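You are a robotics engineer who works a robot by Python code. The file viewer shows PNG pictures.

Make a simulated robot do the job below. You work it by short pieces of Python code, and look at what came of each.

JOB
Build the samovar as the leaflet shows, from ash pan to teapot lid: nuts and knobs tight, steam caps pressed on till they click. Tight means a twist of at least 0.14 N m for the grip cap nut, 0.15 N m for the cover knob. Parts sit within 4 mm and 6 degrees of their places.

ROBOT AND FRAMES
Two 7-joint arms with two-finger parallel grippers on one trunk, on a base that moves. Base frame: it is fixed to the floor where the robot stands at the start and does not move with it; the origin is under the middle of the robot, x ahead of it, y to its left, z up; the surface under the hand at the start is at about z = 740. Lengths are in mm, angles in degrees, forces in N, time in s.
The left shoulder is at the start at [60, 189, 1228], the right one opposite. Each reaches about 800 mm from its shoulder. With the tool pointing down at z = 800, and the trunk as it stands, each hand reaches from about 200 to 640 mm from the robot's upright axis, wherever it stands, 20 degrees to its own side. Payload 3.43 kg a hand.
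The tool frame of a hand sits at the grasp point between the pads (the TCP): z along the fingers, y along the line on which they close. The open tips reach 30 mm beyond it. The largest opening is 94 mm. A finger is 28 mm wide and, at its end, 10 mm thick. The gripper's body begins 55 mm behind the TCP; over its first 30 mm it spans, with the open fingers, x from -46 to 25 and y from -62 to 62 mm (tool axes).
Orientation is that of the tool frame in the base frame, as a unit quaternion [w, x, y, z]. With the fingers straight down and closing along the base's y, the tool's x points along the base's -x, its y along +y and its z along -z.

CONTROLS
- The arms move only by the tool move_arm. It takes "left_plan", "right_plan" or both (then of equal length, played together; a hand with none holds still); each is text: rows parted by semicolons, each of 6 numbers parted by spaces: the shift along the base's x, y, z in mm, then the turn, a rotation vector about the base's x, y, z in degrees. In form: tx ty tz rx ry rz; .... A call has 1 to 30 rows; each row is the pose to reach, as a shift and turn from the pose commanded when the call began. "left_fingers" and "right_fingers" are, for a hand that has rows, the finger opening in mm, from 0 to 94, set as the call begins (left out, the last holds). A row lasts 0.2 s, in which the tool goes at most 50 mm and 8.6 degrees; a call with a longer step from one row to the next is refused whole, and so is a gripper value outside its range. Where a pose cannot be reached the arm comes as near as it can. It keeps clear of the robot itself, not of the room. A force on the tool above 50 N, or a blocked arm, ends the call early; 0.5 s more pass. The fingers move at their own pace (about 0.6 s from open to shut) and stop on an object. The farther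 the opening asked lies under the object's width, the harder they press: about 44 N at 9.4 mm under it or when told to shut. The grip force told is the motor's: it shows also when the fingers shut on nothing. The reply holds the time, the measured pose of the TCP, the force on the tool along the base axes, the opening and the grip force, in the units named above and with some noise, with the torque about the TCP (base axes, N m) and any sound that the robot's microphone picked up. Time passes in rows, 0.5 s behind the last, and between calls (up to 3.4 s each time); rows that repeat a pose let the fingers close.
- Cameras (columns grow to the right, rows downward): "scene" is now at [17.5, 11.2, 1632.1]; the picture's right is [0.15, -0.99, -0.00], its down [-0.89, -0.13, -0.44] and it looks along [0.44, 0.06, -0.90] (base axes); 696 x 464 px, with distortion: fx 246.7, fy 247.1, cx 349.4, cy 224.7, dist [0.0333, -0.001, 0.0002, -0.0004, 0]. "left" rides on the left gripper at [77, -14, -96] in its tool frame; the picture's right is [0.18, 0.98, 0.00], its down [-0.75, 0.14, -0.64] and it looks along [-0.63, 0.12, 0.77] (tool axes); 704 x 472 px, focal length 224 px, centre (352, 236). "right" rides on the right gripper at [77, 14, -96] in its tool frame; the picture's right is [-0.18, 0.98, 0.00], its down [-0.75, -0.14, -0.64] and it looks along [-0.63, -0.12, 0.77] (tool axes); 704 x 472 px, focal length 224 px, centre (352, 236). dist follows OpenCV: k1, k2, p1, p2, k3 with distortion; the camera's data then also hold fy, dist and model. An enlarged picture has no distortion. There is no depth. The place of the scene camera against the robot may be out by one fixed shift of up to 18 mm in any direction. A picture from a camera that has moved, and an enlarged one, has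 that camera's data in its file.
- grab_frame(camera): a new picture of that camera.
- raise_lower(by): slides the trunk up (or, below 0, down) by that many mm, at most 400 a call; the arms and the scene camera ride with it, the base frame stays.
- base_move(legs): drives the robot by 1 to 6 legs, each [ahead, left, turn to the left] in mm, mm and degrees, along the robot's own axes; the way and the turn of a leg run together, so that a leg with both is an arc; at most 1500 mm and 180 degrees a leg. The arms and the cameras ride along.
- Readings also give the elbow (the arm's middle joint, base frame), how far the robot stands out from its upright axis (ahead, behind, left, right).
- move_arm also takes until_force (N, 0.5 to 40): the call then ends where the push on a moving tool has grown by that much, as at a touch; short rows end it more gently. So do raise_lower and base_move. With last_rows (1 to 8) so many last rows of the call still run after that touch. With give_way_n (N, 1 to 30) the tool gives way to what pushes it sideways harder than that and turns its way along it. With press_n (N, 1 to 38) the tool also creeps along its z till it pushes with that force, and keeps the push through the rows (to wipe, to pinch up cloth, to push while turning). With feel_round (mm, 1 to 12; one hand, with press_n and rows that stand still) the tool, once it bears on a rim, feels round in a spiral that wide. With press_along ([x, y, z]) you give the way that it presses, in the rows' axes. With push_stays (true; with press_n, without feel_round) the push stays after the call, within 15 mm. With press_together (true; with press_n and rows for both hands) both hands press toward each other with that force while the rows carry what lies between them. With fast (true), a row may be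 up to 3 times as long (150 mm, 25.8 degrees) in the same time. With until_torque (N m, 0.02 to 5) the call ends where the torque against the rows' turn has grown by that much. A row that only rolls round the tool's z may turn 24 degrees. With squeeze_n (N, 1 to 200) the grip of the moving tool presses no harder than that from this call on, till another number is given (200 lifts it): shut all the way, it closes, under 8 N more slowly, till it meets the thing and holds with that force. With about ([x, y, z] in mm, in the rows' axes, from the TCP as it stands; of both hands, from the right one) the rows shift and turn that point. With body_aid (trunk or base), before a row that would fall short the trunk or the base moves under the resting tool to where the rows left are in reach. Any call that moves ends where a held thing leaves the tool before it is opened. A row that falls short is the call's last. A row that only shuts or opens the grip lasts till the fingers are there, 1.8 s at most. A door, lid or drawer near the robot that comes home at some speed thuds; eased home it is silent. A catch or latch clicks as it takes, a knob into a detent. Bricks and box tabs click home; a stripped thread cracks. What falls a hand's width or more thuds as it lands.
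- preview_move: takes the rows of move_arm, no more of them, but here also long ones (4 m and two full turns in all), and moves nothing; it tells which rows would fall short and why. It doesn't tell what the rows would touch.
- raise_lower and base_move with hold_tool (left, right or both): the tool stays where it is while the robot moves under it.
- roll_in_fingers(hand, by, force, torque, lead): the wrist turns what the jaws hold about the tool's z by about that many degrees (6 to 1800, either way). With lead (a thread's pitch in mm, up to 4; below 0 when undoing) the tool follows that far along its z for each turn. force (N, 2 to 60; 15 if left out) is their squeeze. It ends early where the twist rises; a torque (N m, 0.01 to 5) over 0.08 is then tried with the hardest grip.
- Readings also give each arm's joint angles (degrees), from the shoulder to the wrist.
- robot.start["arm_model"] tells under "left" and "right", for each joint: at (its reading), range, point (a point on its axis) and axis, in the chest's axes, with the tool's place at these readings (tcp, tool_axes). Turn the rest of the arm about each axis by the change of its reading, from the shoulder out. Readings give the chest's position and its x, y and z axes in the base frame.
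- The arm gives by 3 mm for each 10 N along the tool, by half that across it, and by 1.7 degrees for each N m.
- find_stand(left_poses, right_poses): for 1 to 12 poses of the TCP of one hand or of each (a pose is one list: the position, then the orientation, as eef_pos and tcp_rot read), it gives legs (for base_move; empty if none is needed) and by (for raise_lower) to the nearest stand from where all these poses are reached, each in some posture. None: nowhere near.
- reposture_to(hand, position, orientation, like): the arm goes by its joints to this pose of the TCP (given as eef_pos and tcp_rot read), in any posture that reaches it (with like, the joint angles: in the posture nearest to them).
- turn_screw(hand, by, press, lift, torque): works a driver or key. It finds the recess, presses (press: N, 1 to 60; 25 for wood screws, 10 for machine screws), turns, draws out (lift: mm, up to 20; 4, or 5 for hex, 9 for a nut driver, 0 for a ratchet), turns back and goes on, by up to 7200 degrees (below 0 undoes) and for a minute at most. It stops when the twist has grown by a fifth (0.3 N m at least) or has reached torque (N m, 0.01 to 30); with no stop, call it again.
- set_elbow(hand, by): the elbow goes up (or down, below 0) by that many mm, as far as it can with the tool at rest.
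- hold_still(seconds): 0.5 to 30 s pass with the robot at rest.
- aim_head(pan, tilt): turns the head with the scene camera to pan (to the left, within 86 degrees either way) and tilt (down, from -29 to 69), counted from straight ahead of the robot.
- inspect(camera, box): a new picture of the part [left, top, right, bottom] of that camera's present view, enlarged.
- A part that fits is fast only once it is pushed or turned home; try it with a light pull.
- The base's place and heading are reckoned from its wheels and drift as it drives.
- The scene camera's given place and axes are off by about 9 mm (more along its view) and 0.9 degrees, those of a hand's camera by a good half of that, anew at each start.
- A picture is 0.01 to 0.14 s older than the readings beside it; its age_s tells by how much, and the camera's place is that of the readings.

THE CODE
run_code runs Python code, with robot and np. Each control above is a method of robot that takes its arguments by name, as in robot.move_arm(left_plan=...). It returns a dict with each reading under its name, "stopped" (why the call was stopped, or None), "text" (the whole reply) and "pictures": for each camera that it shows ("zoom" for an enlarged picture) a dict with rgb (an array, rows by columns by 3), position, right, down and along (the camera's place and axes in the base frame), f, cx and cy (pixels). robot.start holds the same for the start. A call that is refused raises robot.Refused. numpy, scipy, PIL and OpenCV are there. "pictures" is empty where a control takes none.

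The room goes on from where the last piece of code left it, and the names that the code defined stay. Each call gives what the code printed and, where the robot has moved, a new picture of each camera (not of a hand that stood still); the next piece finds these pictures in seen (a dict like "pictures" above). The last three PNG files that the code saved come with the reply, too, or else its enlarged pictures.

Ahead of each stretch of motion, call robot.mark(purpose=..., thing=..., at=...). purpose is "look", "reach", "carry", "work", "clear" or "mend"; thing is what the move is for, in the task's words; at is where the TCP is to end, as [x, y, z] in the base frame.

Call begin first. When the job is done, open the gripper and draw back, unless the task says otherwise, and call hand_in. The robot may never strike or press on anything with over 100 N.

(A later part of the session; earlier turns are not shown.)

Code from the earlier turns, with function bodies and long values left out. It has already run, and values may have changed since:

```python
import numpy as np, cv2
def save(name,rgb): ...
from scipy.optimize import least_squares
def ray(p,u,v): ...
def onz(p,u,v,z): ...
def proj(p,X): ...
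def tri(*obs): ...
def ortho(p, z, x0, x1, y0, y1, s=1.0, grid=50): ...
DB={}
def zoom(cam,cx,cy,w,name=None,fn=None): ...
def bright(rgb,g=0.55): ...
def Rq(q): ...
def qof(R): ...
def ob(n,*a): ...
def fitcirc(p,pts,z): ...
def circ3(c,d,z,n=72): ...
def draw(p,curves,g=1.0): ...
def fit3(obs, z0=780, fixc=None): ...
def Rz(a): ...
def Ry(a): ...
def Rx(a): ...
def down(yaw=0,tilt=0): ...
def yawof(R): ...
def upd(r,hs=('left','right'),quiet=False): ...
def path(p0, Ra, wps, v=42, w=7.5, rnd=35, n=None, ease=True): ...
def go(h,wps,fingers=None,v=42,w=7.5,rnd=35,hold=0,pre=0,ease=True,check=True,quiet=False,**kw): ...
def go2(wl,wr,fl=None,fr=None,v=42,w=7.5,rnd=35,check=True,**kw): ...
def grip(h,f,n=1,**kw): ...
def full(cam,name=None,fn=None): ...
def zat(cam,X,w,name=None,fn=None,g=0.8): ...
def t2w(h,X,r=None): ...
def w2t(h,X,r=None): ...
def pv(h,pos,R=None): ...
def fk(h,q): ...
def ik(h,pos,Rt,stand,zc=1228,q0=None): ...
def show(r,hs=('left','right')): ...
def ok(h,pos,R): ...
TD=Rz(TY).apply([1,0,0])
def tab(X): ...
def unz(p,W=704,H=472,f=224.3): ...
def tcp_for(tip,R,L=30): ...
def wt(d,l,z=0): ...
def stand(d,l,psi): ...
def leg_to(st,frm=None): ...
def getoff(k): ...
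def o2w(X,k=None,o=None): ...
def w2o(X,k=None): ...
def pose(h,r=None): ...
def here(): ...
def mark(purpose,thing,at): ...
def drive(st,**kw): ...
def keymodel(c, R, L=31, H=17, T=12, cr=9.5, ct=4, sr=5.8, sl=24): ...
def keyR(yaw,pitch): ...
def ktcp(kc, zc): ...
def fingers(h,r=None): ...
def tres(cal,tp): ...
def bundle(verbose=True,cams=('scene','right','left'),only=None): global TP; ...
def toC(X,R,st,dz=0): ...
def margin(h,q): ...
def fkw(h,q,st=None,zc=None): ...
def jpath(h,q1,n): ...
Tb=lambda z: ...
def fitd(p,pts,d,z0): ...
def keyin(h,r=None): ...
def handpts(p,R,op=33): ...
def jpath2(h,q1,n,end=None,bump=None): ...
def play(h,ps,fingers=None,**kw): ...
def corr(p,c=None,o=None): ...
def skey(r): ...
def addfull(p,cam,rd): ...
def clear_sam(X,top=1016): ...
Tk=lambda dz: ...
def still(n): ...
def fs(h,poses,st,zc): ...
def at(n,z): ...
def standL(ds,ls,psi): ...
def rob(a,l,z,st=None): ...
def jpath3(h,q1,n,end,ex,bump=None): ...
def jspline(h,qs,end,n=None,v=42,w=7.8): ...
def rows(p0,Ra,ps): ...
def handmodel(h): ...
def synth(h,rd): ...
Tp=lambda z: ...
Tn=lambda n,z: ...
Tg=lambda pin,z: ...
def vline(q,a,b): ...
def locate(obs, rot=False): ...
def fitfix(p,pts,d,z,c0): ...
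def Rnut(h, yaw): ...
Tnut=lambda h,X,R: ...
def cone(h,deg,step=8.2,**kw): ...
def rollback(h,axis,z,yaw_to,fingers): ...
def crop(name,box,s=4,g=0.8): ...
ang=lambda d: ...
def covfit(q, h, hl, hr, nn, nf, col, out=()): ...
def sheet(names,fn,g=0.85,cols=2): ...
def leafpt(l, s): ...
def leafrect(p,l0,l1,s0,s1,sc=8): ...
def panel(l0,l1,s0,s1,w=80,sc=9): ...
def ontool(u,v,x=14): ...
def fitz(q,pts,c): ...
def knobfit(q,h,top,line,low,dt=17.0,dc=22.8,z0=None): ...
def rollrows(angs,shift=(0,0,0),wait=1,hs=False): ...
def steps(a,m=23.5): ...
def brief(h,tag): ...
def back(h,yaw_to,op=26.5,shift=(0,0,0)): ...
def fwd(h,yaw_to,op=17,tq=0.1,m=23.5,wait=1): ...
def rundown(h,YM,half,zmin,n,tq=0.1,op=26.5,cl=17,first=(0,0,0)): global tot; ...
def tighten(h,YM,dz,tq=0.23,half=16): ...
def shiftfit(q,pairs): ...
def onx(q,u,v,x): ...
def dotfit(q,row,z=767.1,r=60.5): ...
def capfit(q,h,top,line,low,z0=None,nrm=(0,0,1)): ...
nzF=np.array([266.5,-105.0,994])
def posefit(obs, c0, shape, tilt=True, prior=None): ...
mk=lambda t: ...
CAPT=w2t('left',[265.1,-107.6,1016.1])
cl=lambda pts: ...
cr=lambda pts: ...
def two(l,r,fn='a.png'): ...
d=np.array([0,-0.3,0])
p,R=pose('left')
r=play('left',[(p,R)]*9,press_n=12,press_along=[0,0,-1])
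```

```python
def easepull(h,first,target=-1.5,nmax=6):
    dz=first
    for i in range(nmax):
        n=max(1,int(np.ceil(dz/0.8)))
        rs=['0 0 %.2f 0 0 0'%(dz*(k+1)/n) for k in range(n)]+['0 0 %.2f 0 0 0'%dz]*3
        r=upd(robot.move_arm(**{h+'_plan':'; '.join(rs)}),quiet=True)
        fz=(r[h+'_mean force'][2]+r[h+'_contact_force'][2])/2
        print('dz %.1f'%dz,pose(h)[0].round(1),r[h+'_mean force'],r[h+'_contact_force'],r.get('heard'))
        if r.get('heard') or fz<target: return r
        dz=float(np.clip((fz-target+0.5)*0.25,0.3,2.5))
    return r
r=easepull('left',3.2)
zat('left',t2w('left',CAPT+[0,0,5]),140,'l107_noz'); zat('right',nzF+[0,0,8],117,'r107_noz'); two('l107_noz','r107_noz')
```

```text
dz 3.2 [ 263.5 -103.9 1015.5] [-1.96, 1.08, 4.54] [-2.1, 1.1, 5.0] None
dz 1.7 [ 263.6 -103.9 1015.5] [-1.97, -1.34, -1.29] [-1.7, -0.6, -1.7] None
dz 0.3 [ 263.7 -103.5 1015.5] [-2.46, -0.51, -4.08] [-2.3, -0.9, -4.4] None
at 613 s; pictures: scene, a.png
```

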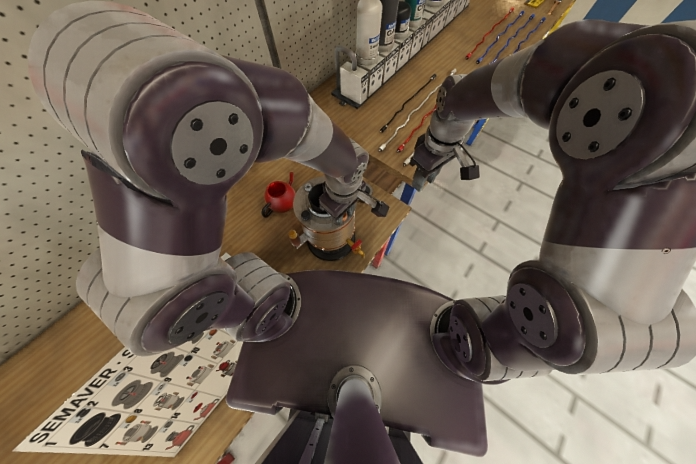

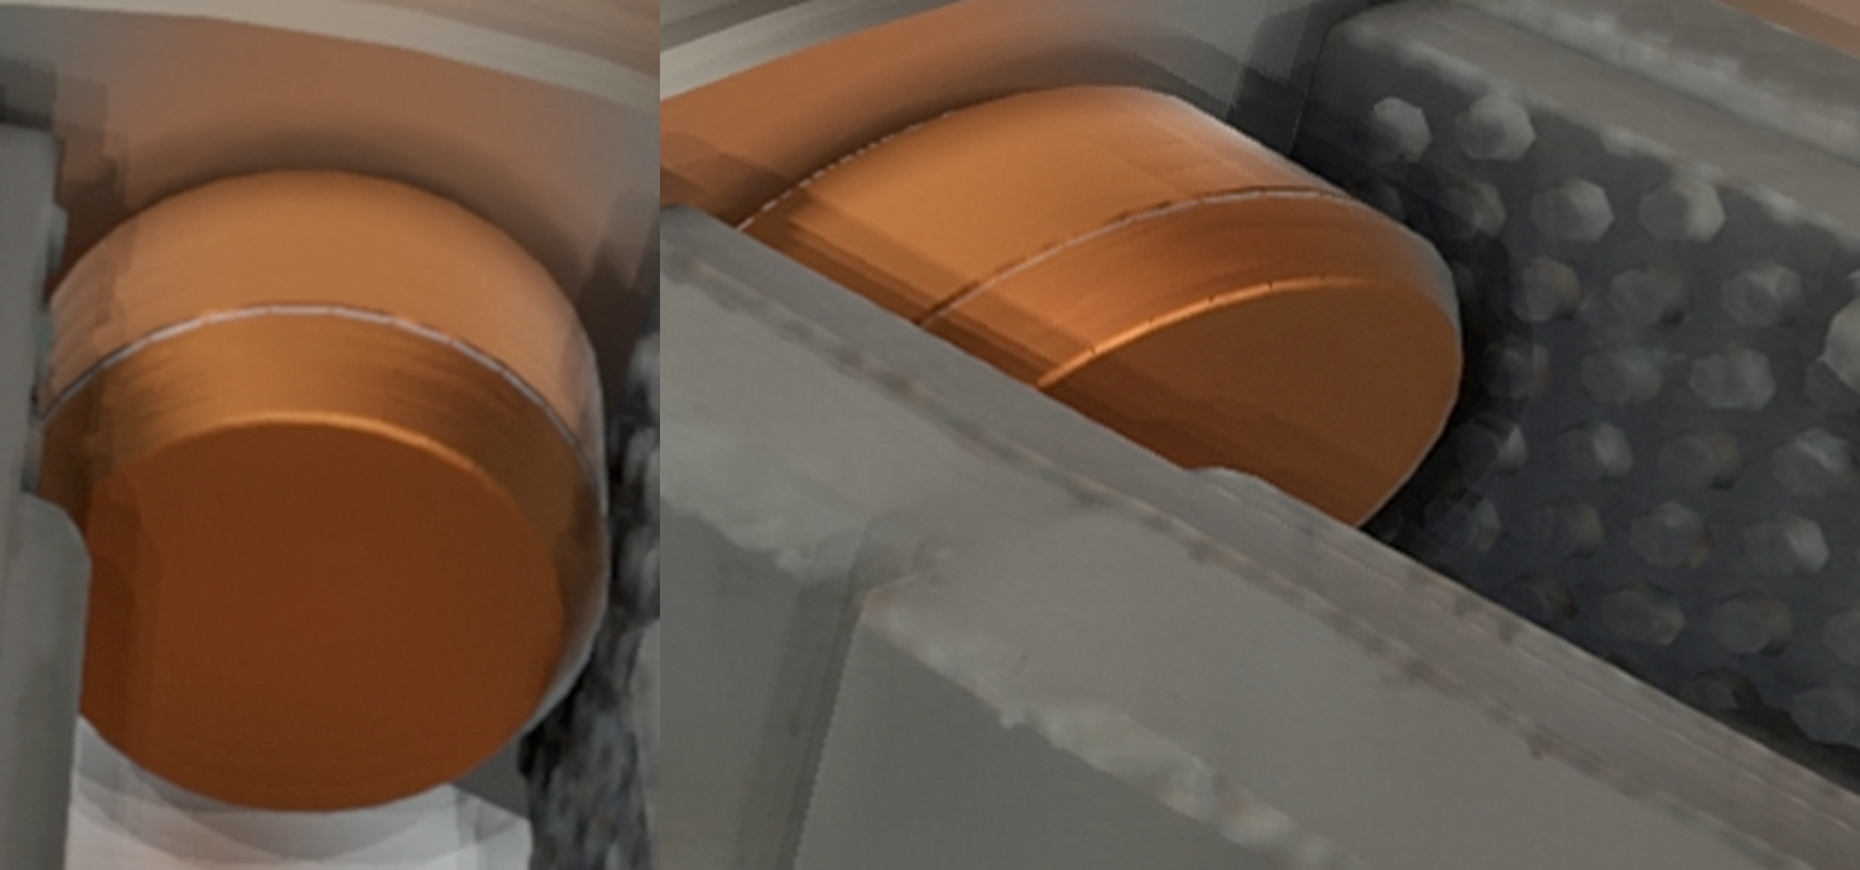

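```python
p,R=pose('left')
Rs2=down(-15,0); cp=np.array([754.0,190.0,740]); 
hov=cp+[0,0,34]-Rs2.apply([0,0,34])
wps=[(p+[-2,0,55],R),(np.array([460,-40,1075.]),Rs2),(np.array([690,130,940.]),Rs2),(hov+[-4,-4,35],Rs2),(hov,Rs2)]
ps=[(p,R)]*3+path(p,R,wps,rnd=18); print(len(ps),[clear_sam(handpts(a,b,44),1016) for a,b in ps]); print([round(802-(handpts(a,b,44)@TD).max()) for a,b in ps][-4:])
print([(a-p).round().tolist() for a,b in ps[:8]])
print(robot.preview_move(left_plan=rows(p,R,ps))['text'])
```

```text
23 [(0, 209), (0, 209), (0, 209), (0, 216), (21, 221), (24, 191), (25, 158), (27, 149), (28, 123), (45, 111), (74, 83), (108, 61), (125, 61), (145, 77), (171, 62), (201, 57), (229, 68), (257, 87), (279, 103), (304, 119), (328, 134), (336, 139), (338, 140)]
[55, 40, 35, 34]
[[0.0, 0.0, 0.0], [0.0, 0.0, 0.0], [0.0, 0.0, 0.0], [-1.0, 0.0, 20.0], [5.0, 2.0, 53.0], [41.0, 14.0, 56.0], [79.0, 26.0, 57.0], [117.0, 38.0, 58.0]]
every row is in reach
at 613 s; pictures: scene
```

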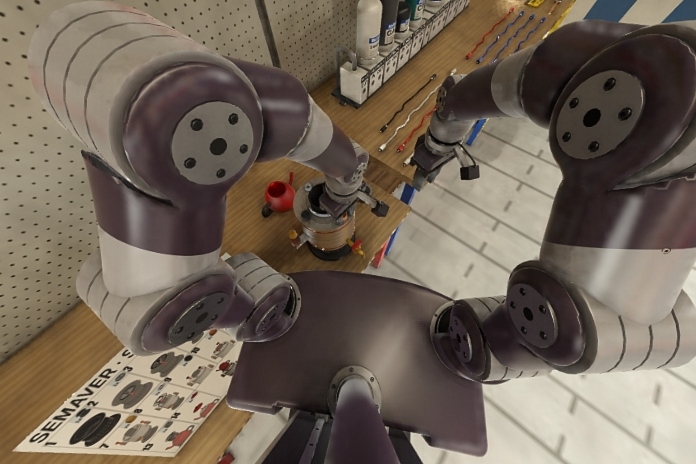

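```python
mark('reach','steam cap',hov-[0,0,34])
go('left',wps,fingers=42,pre=3,rnd=18)
zat('left',cp+[0,0,8],140,'l108_cap','a.png',g=0.7)
zat('scene',[327,-121,990],117,'s108_top','b.png'); zat('right',[327,-121,990],230,'r108_top','c.png')
```

```text
t 619.7 stopped: None | robot [83.0, 145.4, -71.9] chest z 1142.8
left [756.4 189.3 808.2] yaw -15.1 z [ 0.002 -0.002 -1.   ] F [0.9, -0.7, -0.5] T [-0.02, -0.01, 0.0] open 41.8 grip 0.0 q [73.7, 55.9, 25.9, 64.6, 0.1, 33.5, -19.1]
   left joints allow a turn about the tool's z of: [150.0, -190.0]
at 620 s; pictures: scene, left, a.png, b.png, c.png
```

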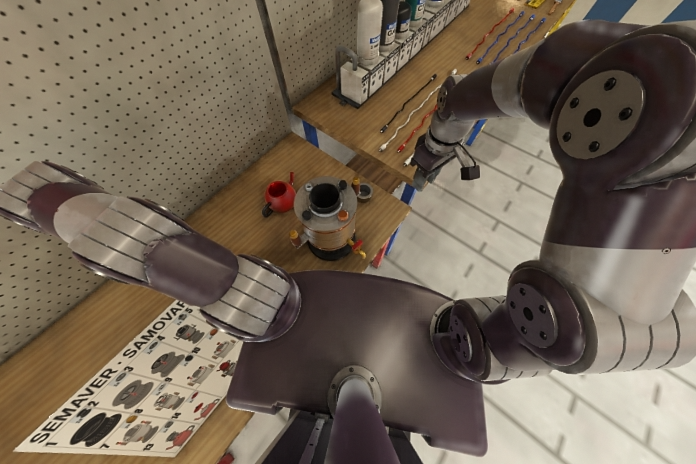

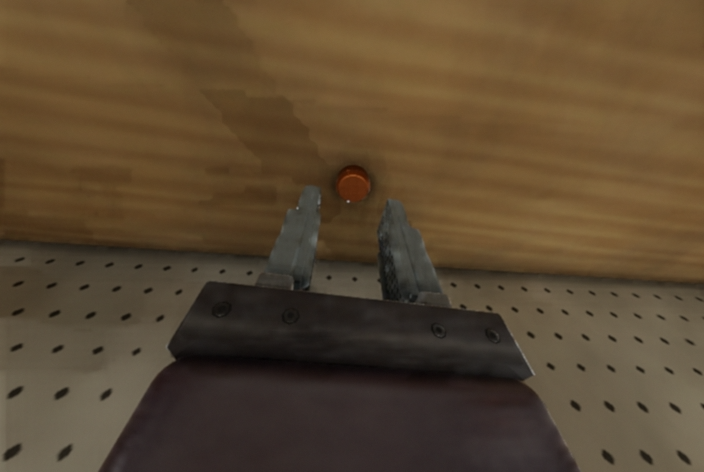

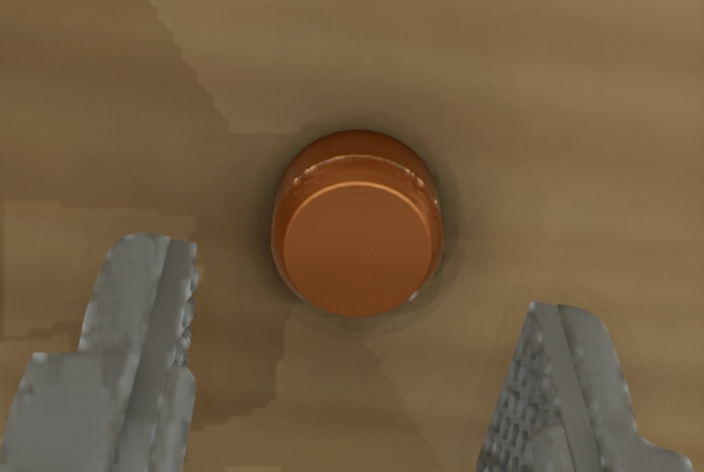

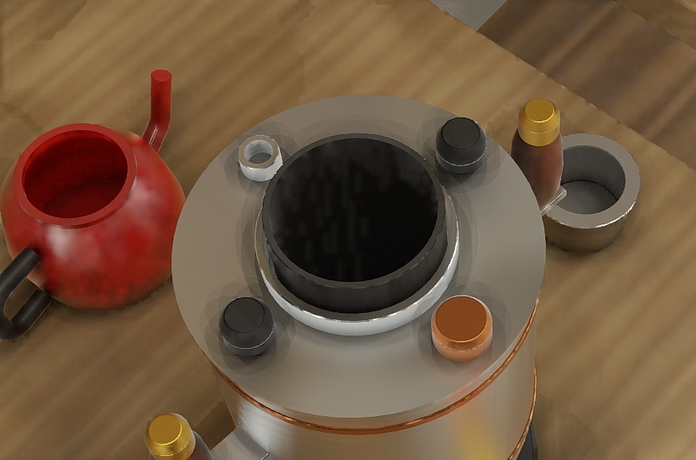

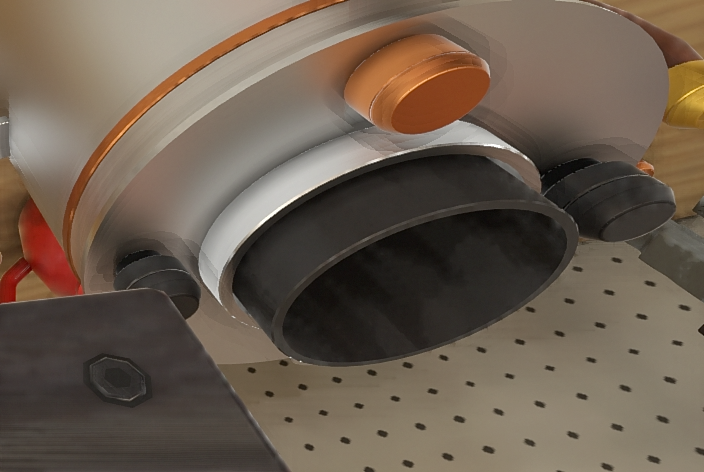

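```python
q=corr(DB['l108_cap'])
T108=([(283,250),(294,213),(323,189),(357,183),(391,190),(420,214),(432,250),(421,286),(392,310),(357,317),(322,310),(294,285)],[(280,205),(297,179),(326,160),(357,155),(390,160),(419,179),(438,208)],[(292,162),(324,136),(357,129),(391,136),(422,162)])
b,bt,e=capfit(q,'left',*T108,740); print(b,bt,e)
t=b-Rs2.apply([0,0,34.2])
go('left',[(t+[0,0,16],Rs2),(t,Rs2)],v=10,rnd=8,fingers=37)
zat('left',b+[0,0,8],140,'l109_cap','a.png',g=0.7)
```

```text
[725.   192.09 810.65] [31.   -5.44 -2.51] 14.13
t 622.0 stopped: None | robot [83.0, 145.4, -71.9] chest z 1142.8
left [723.4 193.7 844.1] yaw -15.1 z [-0.    -0.002 -1.   ] F [-0.2, 0.0, -0.7] T [0.01, 0.0, 0.03] open 36.8 grip 0.2 q [74.5, 44.4, 29.8, 75.4, 0.1, 30.5, -19.8]
   left joints allow a turn about the tool's z of: [150.0, -190.0]
at 622 s; pictures: scene, left, a.png
```

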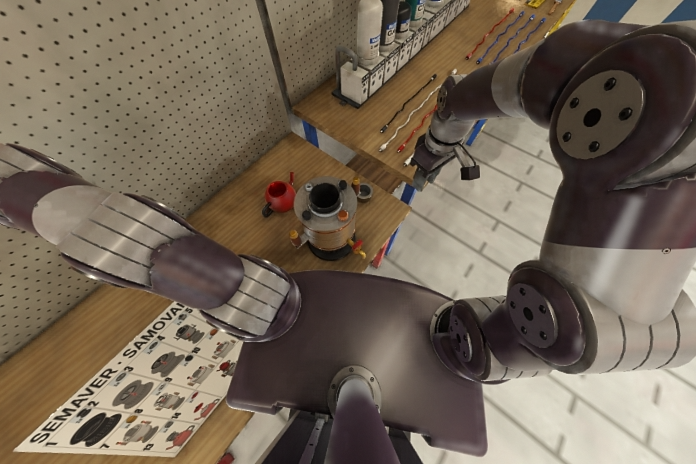

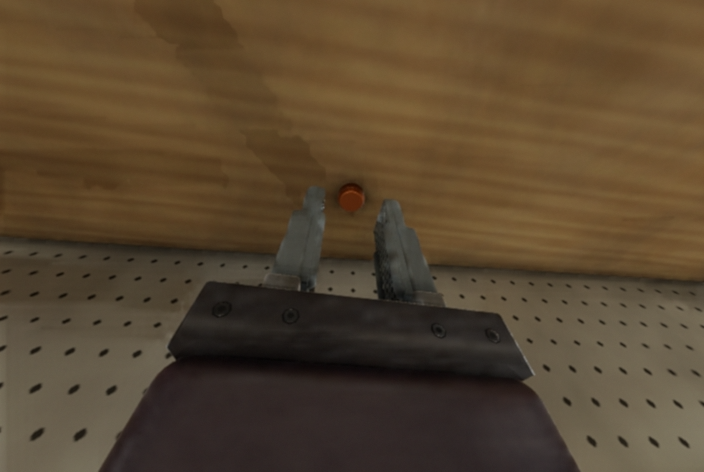

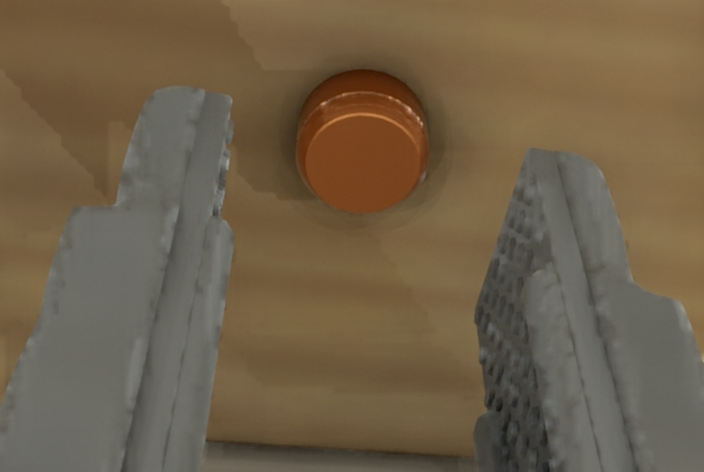

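```python
def capfit(q,h,top,line,low,z0,c0=None):
    def res(x):
        r=[]
        for pts,hh,dd in ((top,14.5,22.6),(line,9.5,25.4),(low,0,25.4)):
            for u,v in pts: r.append(np.linalg.norm(onz(q,u,v,x[2]+hh)[:2]-x[:2])-dd/2)
        r.append((x[2]-z0)*0.2)
        return r
    s=least_squares(res,np.r_[fitcirc(q,top,z0+14.5)[0],z0]); e=np.abs(s.fun).max(); assert e<1.2,e
    return s.x.round(2),w2t(h,s.x).round(2),e.round(2)
b,bt,e=capfit(q,'left',*T108,740); print(b,e)
q9=corr(DB['l109_cap']); print(fitcirc(q9,[(305,163),(314,133),(337,117),(363,112),(390,118),(412,136),(421,163),(412,190),(390,208),(363,213),(336,208),(314,190)],754.5))
assert np.linalg.norm(b-[754,190,740])<6
t=b-Rs2.apply([0,0,34.5])
mark('reach','steam cap',t)
go('left',[(t+[0,0,25],Rs2),(t,Rs2)],v=16,rnd=12)
zat('left',b+[0,0,8],140,'l110_cap','a.png',g=0.7)
```

```text
[753.34 190.64 740.07] 0.43
(array([752.6, 191.1]), np.float64(22.4), np.float64(0.18))
t 623.8 stopped: None | robot [83.0, 145.4, -71.9] chest z 1142.8
left [753.2 186.7 775.9] yaw -15.1 z [-0.002  0.004 -1.   ] F [-0.8, -0.7, 0.1] T [-0.02, -0.01, 0.01] open 36.8 grip 0.0 q [73.4, 60.4, 26.4, 62.1, -0.4, 31.1, -18.3]
   left joints allow a turn about the tool's z of: [150.0, -190.0]
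at 624 s; pictures: scene, left, a.png
```

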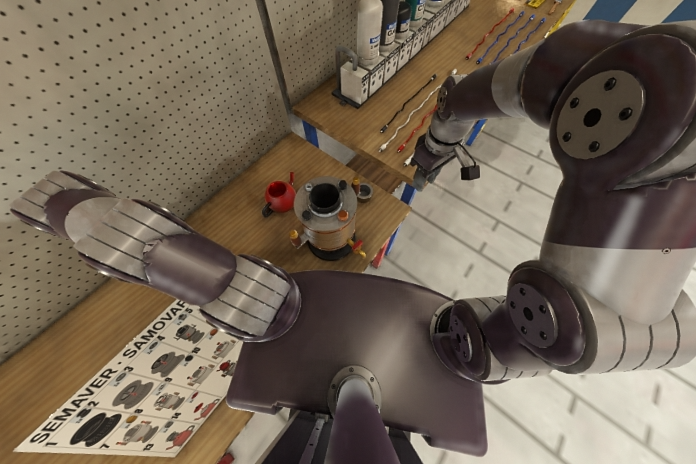

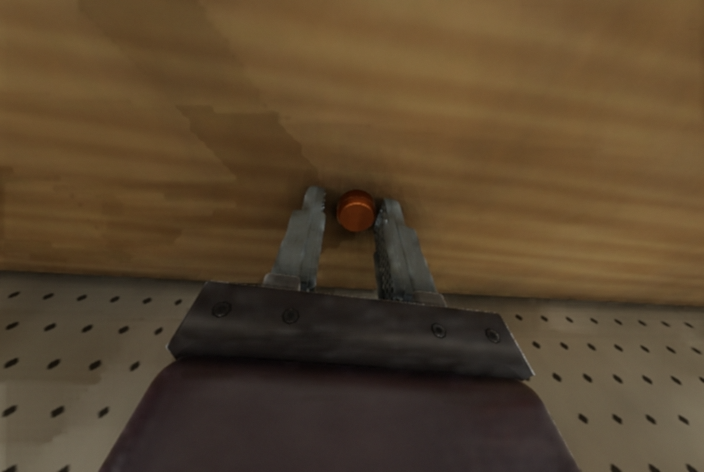

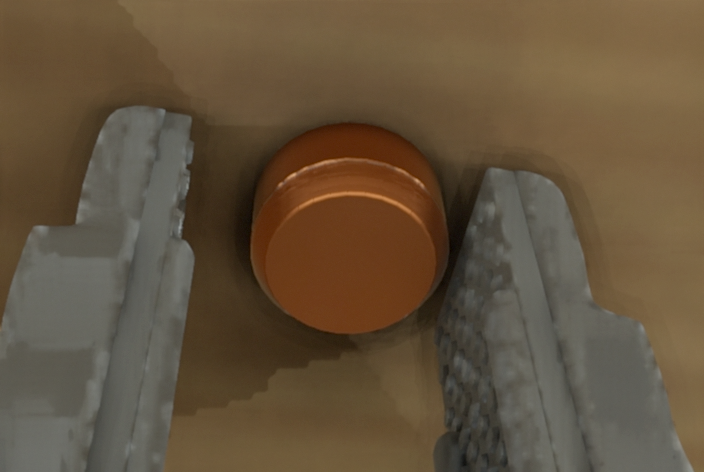

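```python
q=corr(DB['l110_cap'])
T110=([(265,262),(278,223),(311,198),(351,191),(390,198),(423,224),(437,263),(424,301),(391,326),(351,333),(310,326),(278,300)],[(260,214),(281,185),(315,164),(352,159),(389,165),(422,186),(443,218)],[(275,158),(311,131),(351,123),(391,131),(427,159)])
b,bt,e=capfit(q,'left',*T110,740); print(b,bt,e)
p,R=pose('left'); d=R.apply([bt[0]*0.8,bt[1]*0.8,0])+[0,0,-(bt[2]-33.8)]; print(d); assert np.linalg.norm(d)<7
play('left',[(p+d*0.6,R),(p+d,R)])
grip('left',0)
zat('left',b+[0,0,8],140,'l111_cap','a.png',g=0.7)
```

```text
[754.07 190.25 739.43] [-0.07  3.49 36.48] 0.34
[ 0.78053626  2.68124266 -2.66995194]
t 624.5 stopped: None | robot [83.0, 145.4, -71.9] chest z 1142.8
left [753.1 190.  772.9] yaw -15.1 z [-0.002  0.004 -1.   ] F [-1.0, 1.0, 0.1] T [-0.02, -0.02, 0.04] open 36.8 grip 0.1 q [73.7, 61.1, 26.2, 61.5, -0.4, 31.2, -18.7]
   left joints allow a turn about the tool's z of: [150.0, -190.0]
t 625.1 stopped: None | robot [83.0, 145.4, -71.9] chest z 1142.8
left [753.1 189.5 774.4] yaw -15.1 z [-0.004  0.004 -1.   ] F [0.8, -0.1, 0.7] T [-0.03, 0.0, -0.02] open 24.7 grip 44.4 q [73.8, 60.9, 26.2, 61.6, -0.4, 31.2, -18.6]
   left_mean force: [0.26, -0.09, -0.12] | left joints allow a turn about the tool's z of: [150.0, -190.0]
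at 625 s; pictures: scene, left, a.png
```

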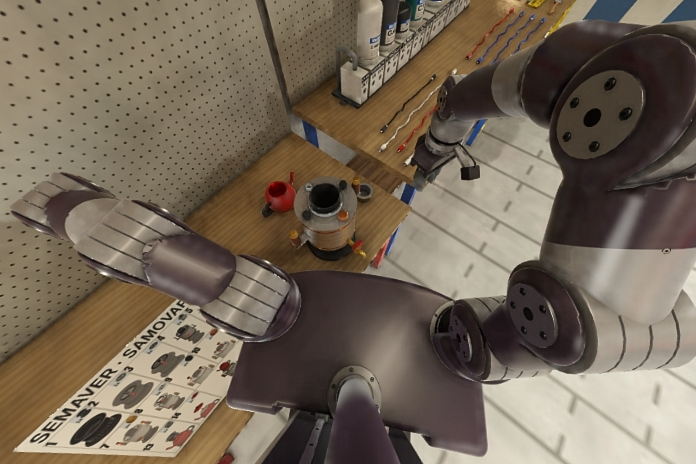

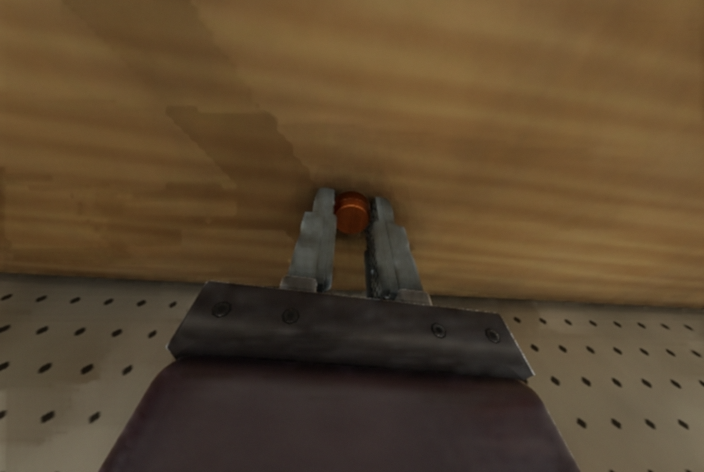

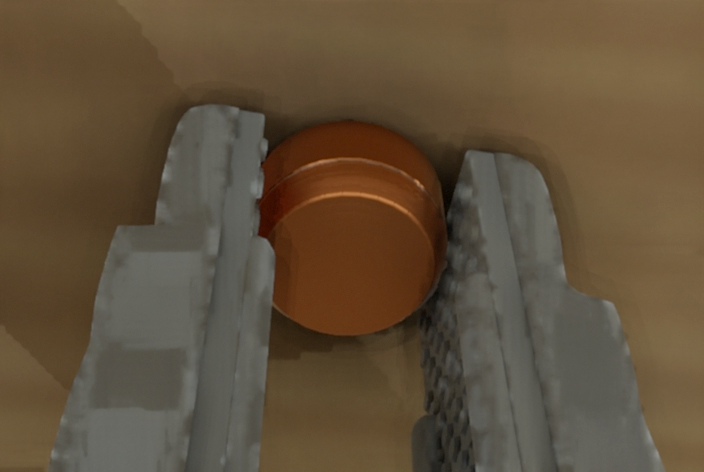

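```python
q=corr(DB['l111_cap'])
T111=([(274,225),(307,200),(347,193),(386,200),(420,226),(434,265),(421,304),(387,329),(347,336),(306,329),(274,303)],[(262,200),(279,183),(312,164),(348,159),(385,165),(418,186),(440,219)],[(271,156),(307,129),(347,121),(387,129),(424,157)])
b,CAPT,e=capfit(q,'left',*T111,740); print(b,CAPT,e)
p,R=pose('left'); Rb=Rz(-179.5)*R
nzB=np.array([388.3,-136.3,994]); hov=nzB+[0,0,19]-Rb.apply(CAPT)
wps=[(p+[-8,0,45],R),(np.array([685,120,900.]),Rz(-25)*R),(np.array([590,-10,1020.]),Rz(-100)*R),(hov+[25,8,30],Rz(-172)*R),(hov,Rb)]
ps=path(p,R,wps,rnd=30,w=8.0); print(len(ps),[clear_sam(handpts(a,b,26),1016) for a,b in ps]); print([round(802-(handpts(a,b,26)@TD).max()) for a,b in ps])
print(robot.preview_move(left_plan=rows(p,R,ps))['text'])
```

```text
[753.47 189.27 740.95] [-0.54 -0.29 33.45] 0.3
26 [(334, 136), (323, 125), (304, 108), (286, 94), (277, 85), (261, 79), (247, 77), (235, 77), (215, 81), (196, 82), (179, 80), (164, 82), (152, 88), (141, 95), (131, 102), (121, 107), (111, 114), (104, 122), (88, 133), (69, 146), (52, 160), (37, 175), (27, 189), (22, 200), (9, 202), (0, 203)]
[37, 44, 54, 64, 70, 77, 83, 90, 98, 108, 119, 131, 141, 148, 158, 166, 173, 182, 192, 204, 218, 234, 254, 276, 288, 294]
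every row is in reach
at 625 s; pictures: scene
```

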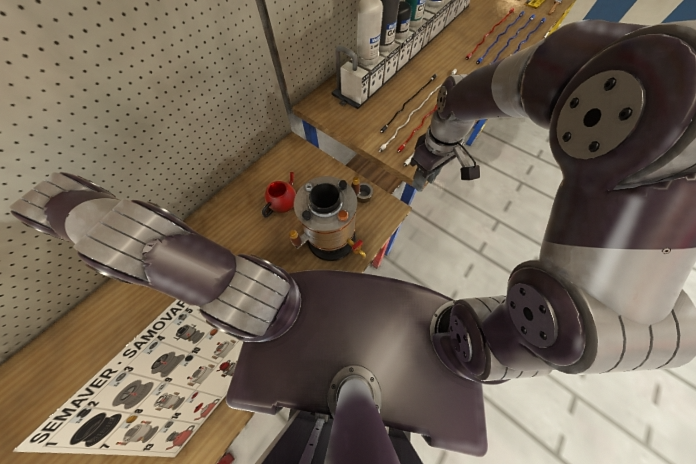

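```python
mark('carry','steam cap',hov-[0,0,29])
go('left',wps,rnd=30,w=8.0)
print(t2w('left',CAPT))
zat('left',t2w('left',CAPT+[0,0,5]),140,'l112_noz','a.png',g=0.8)
zat('scene',nzB,80,'s112_noz','c.png')
```

```text
t 630.9 stopped: None | robot [83.0, 145.4, -71.9] chest z 1144.5
left [ 388.7 -133.6 1045.8] yaw 165.4 z [ 0.     0.002 -1.   ] F [0.1, 0.0, -0.2] T [-0.03, -0.02, -0.01] open 24.7 grip 44.1 q [-0.6, -1.0, 28.1, 110.5, -0.3, 42.4, -123.9]
   left joints allow a turn about the tool's z of: [40.0, -290.0]
[ 388.26563929 -133.1335623  1012.3507995 ]
at 631 s; pictures: scene, left, a.png, c.png
```

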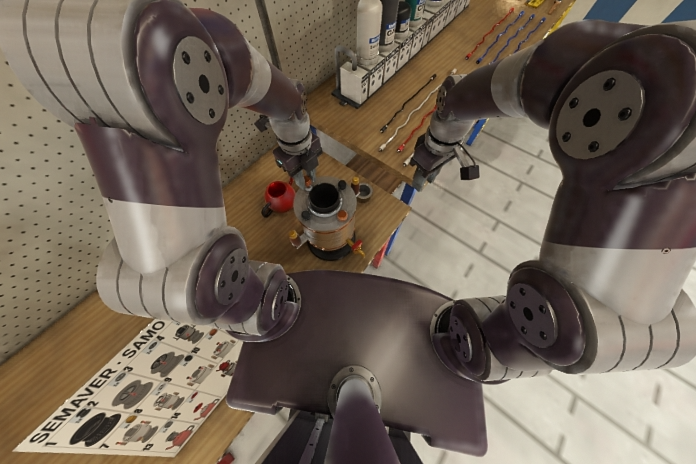

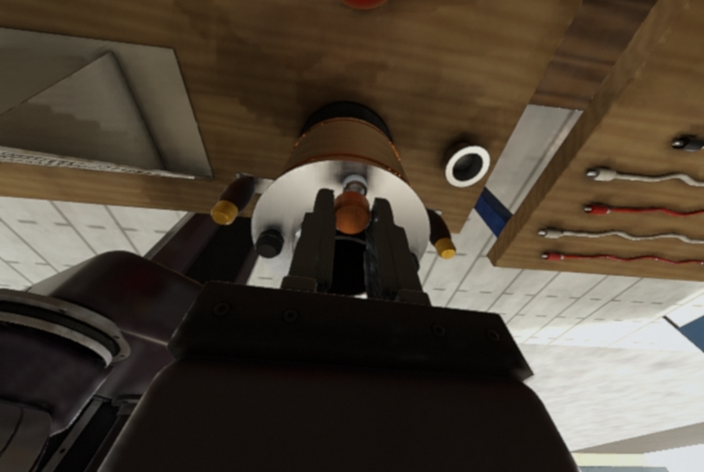

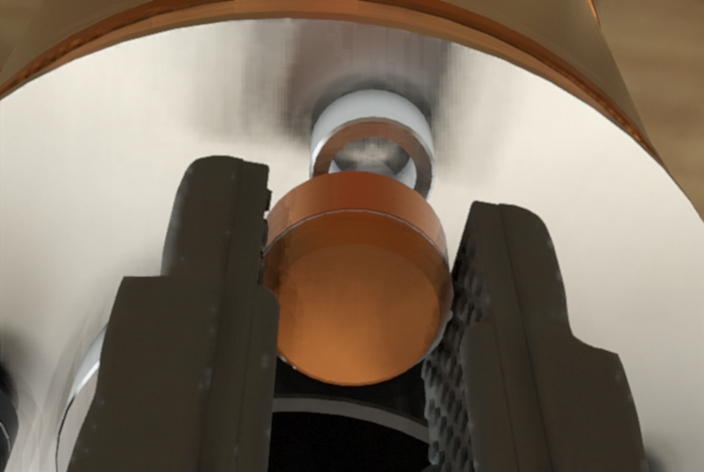

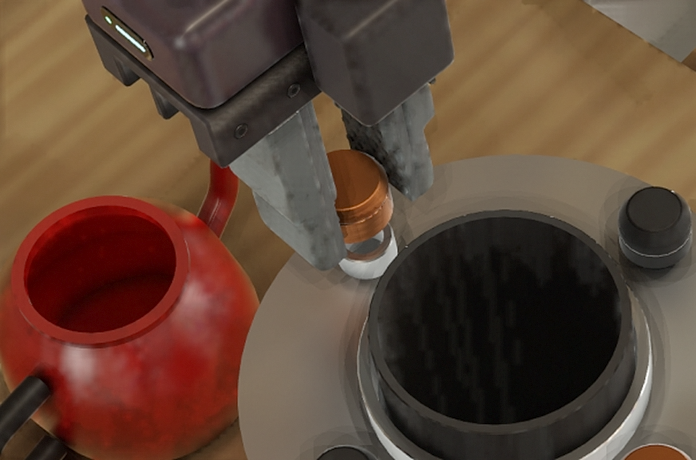

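```python
q=corr(DB['l112_noz'])
no=[(310,172),(320,143),(345,122),(372,117),(402,123),(426,145),(435,175),(430,195)]
nb=[(313,130),(325,106),(348,93),(372,89),(398,94),(420,108),(432,132)]
for z in (992,994,996): print(z,fitcirc(q,no,z),fitfix(q,nb,18.7,z-10,nzB))
def resh(T,a,b): 
    s=np.array([DB[b]['cx']-DB[a]['cx'],DB[b]['cy']-DB[a]['cy']]); return [list(map(tuple,np.array(x)+s)) for x in T]
T=resh(T111,'l111_cap','l112_noz')
print(capfit(q,'left',*T,1012.4))
im=bright(DB['l112_noz']['rgb'],0.8).copy()
for x in T:
    for u,v in x: cv2.circle(im,(int(round(u)),int(round(v))),1,(0,255,0),-1)
save('a.png',cv2.resize(im[70:410,230:480],None,fx=3,fy=3,interpolation=cv2.INTER_CUBIC))
# depth from the two nuts/knob seen in the wide picture
pw=zoom('left',352,215,330,'l112_top'); save('b.png',bright(pw['rgb'],0.8))
```

```text
992 (array([ 389.4, -136.3]), np.float64(18.8), np.float64(0.12)) (array([ 389.4, -136.3]), array([ 0.1,  0.3, -0.1, -0.2, -0.1,  0.2,  0.2]))
994 (array([ 390.5, -136.3]), np.float64(18.6), np.float64(0.12)) (array([ 390.2, -136.4]), array([ 0.1,  0.3, -0.1, -0.2, -0.1,  0.2,  0.2]))
996 (array([ 391.6, -136.4]), np.float64(18.3), np.float64(0.12)) (array([ 391.1, -136.4]), array([-0. ,  0.3, -0. , -0.1, -0.1,  0.1,  0.1]))
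(array([ 388.43, -133.21, 1012.55]), array([-0.36, -0.25, 33.25]), np.float64(0.27))
at 631 s; pictures: a.png, b.png
```

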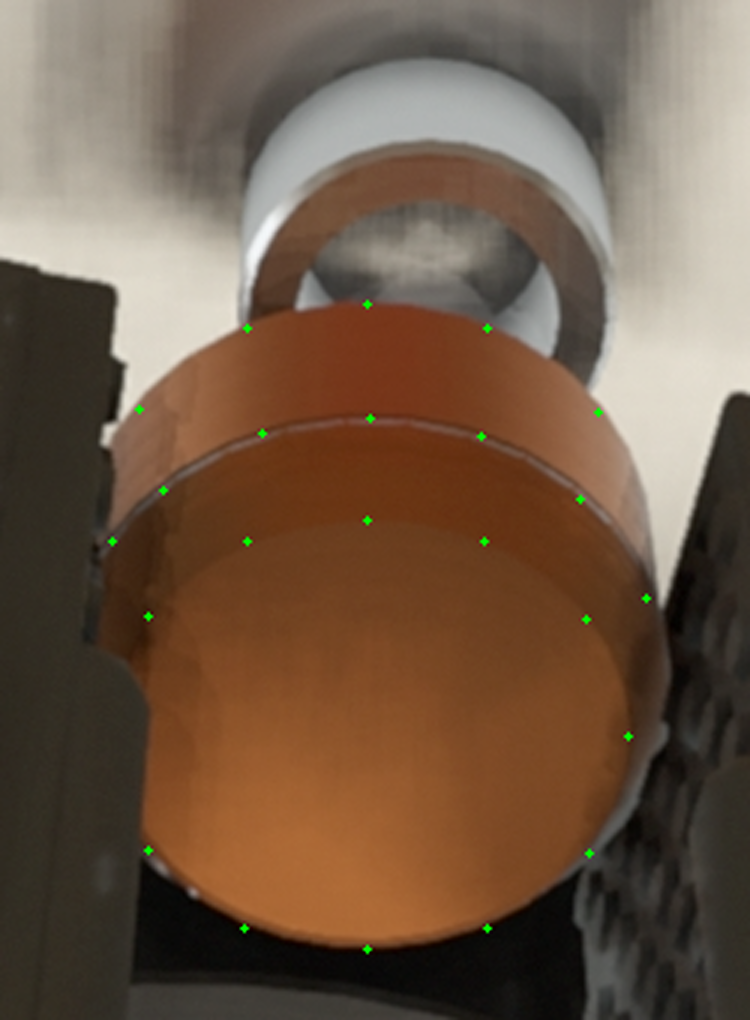

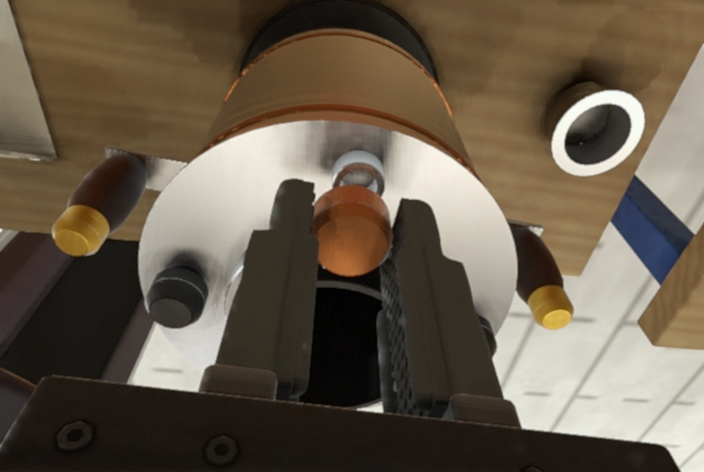

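```python
p,R=pose('left'); CAPT=np.array([-0.4,-0.25,33.3])
go('left',[(p+[1.1,-2.1,-16.5],R)],v=7)
print(t2w('left',CAPT))
zat('left',t2w('left',CAPT+[0,0,5]),140,'l113_noz')
def one(l,fn='a.png',g=0.8): save(fn,cv2.resize(bright(DB[l]['rgb'],g)[70:410,230:480],None,fx=3,fy=3,interpolation=cv2.INTER_CUBIC))
one('l113_noz'); zat('scene',nzB,50,'s113_noz','c.png')
```

```text
t 632.1 stopped: None | robot [83.0, 145.4, -71.9] chest z 1144.5
left [ 390.8 -135.7 1029.1] yaw 165.5 z [ 0.006 -0.005 -1.   ] F [0.2, 0.3, 0.1] T [0.01, 0.0, -0.02] open 24.7 grip 43.9 q [-0.4, 1.8, 27.8, 111.6, -0.4, 38.5, -123.9]
   left joints allow a turn about the tool's z of: [40.0, -290.0]
[ 390.65359948 -135.54725079  995.79748722]
at 632 s; pictures: scene, left, a.png, c.png
```

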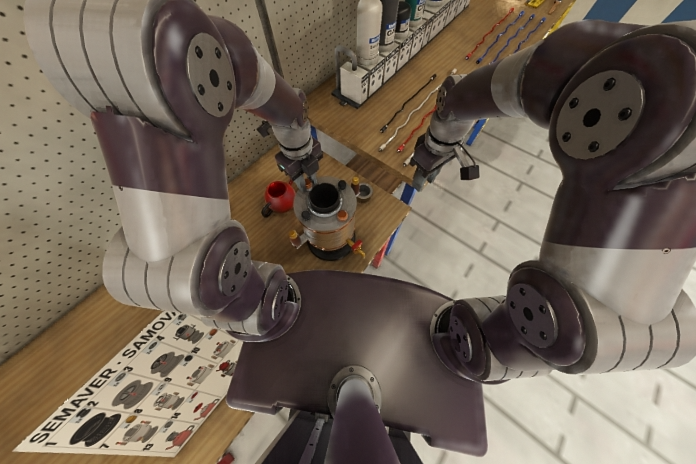

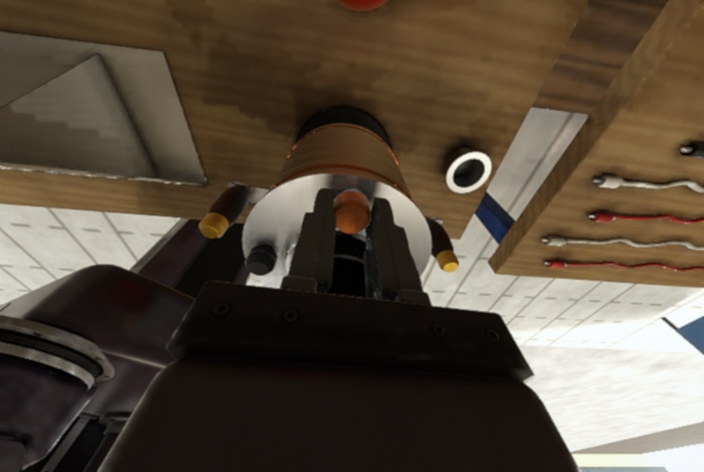

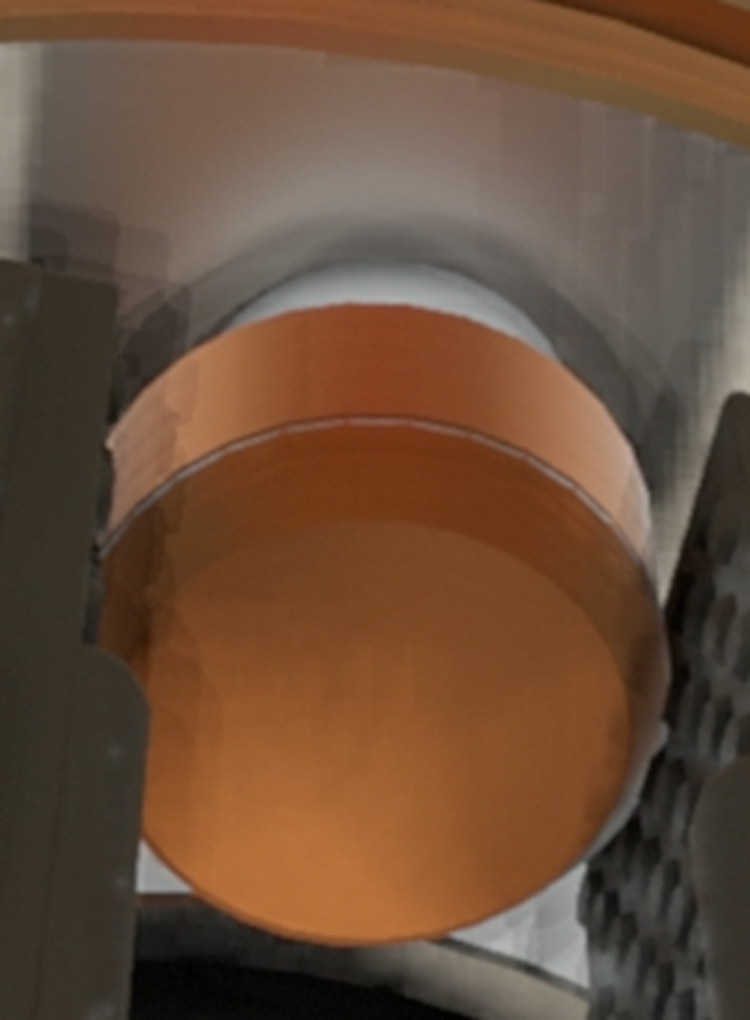

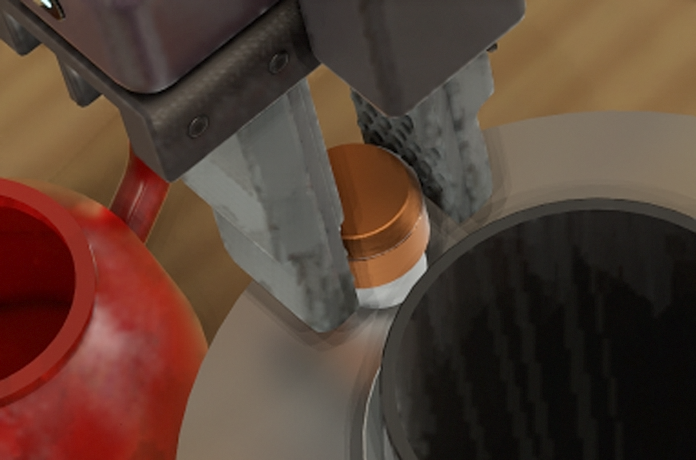

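```python
q=corr(DB['l113_noz']); c1=lambda pts:[((u+0.5)/3-0.5+230,(v+0.5)/3-0.5+70) for u,v in pts]
nb=c1([(228,328),(270,291),(330,268),(385,262),(440,270),(500,298),(555,355)])
cb=c1([(108,445),(160,380),(250,326),(367,303),(490,328),(598,411),(645,490)])
zc=t2w('left',CAPT)[2]
ce=fitfix(q,cb,25.4,zc,nzB); print('cap',ce)
for gap in (11,12,13,14): print(gap,fitfix(q,nb,18.7,zc-gap,nzB)[0]-ce[0])
qs=corr(DB['s113_noz']); save('a.png',cv2.resize(bright(DB['s113_noz']['rgb'],0.8)[130:330,310:460],None,fx=5,fy=5,interpolation=cv2.INTER_CUBIC))
```

```text
cap (array([ 390.9, -135.6]), array([ 0.2,  0. , -0.1, -0. , -0. , -0.1,  0.3]))
11 [-0.4 -0.6]
12 [-0.9 -0.6]
13 [-1.5 -0.6]
14 [-2.  -0.6]
at 632 s; pictures: a.png
```

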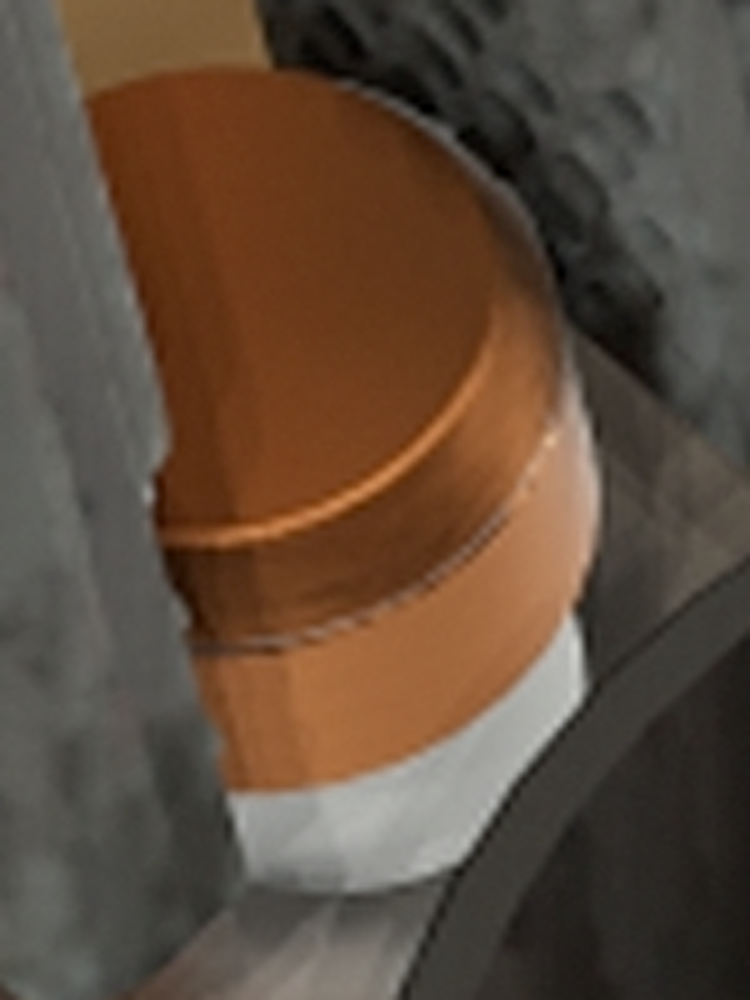

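```python
c2=lambda pts:[((u+0.5)/5-0.5+310,(v+0.5)/5-0.5+130) for u,v in pts]
cbs=c2([(228,794),(300,792),(380,773),(460,731),(530,670),(580,590),(600,510)])
nbs=c2([(250,880),(300,892),(360,895),(420,885),(450,872),(586,690)])
ces=fitfix(qs,cbs,25.4,zc,[383,-136]); print(ces)
for gap in (11,12,13,14): 
    f_=fitfix(qs,nbs,18.7,zc-gap,ces[0]); print(gap,(f_[0]-ces[0]).round(1),f_[1])
```

```text
(array([ 384. , -135.9]), array([ 0. ,  0. ,  0. , -0.1, -0.1, -0. ,  0.1]))
11 [-1.8  0. ] [-0.1 -0.1  0.   0.1  0.  -0.1]
12 [-1.3 -0.5] [-0.1 -0.1  0.   0.1  0.  -0.1]
13 [-0.8 -1. ] [-0.1 -0.1  0.   0.1  0.  -0.1]
14 [-0.3 -1.5] [-0.1 -0.1  0.   0.1  0.  -0.1]
at 632 s; pictures: none, as the robot has not moved
```

```python
p,R=pose('left'); d=np.array([-1.0,-0.55,0])
mark('work','steam cap',p-[0,0,12])
r=play('left',[(p+d,R)]*8,press_n=4)
print(t2w('left',CAPT))
zat('left',t2w('left',CAPT+[0,0,5]),140,'l114_noz'); one('l114_noz'); zat('scene',nzB,50,'s114_noz')
save('b.png',cv2.resize(bright(DB['s114_noz']['rgb'],0.8)[130:330,310:460],None,fx=5,fy=5,interpolation=cv2.INTER_CUBIC))
```

```text
t 633.9 stopped: None | robot [83.0, 145.4, -71.9] chest z 1144.5
left [ 389.5 -137.1 1019.5] yaw 165.5 z [ 0.006 -0.005 -1.   ] F [0.3, -0.5, -0.2] T [-0.04, 0.02, 0.0] open 24.7 grip 44.1 q [-0.6, 2.7, 28.8, 111.5, -0.4, 36.6, -123.8]
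   left_mean force: [0.15, -0.15, -0.27] | left joints allow a turn about the tool's z of: [40.0, -290.0]
[ 389.40635171 -136.89794431  986.19748722]
at 634 s; pictures: scene, left, a.png, b.png
```

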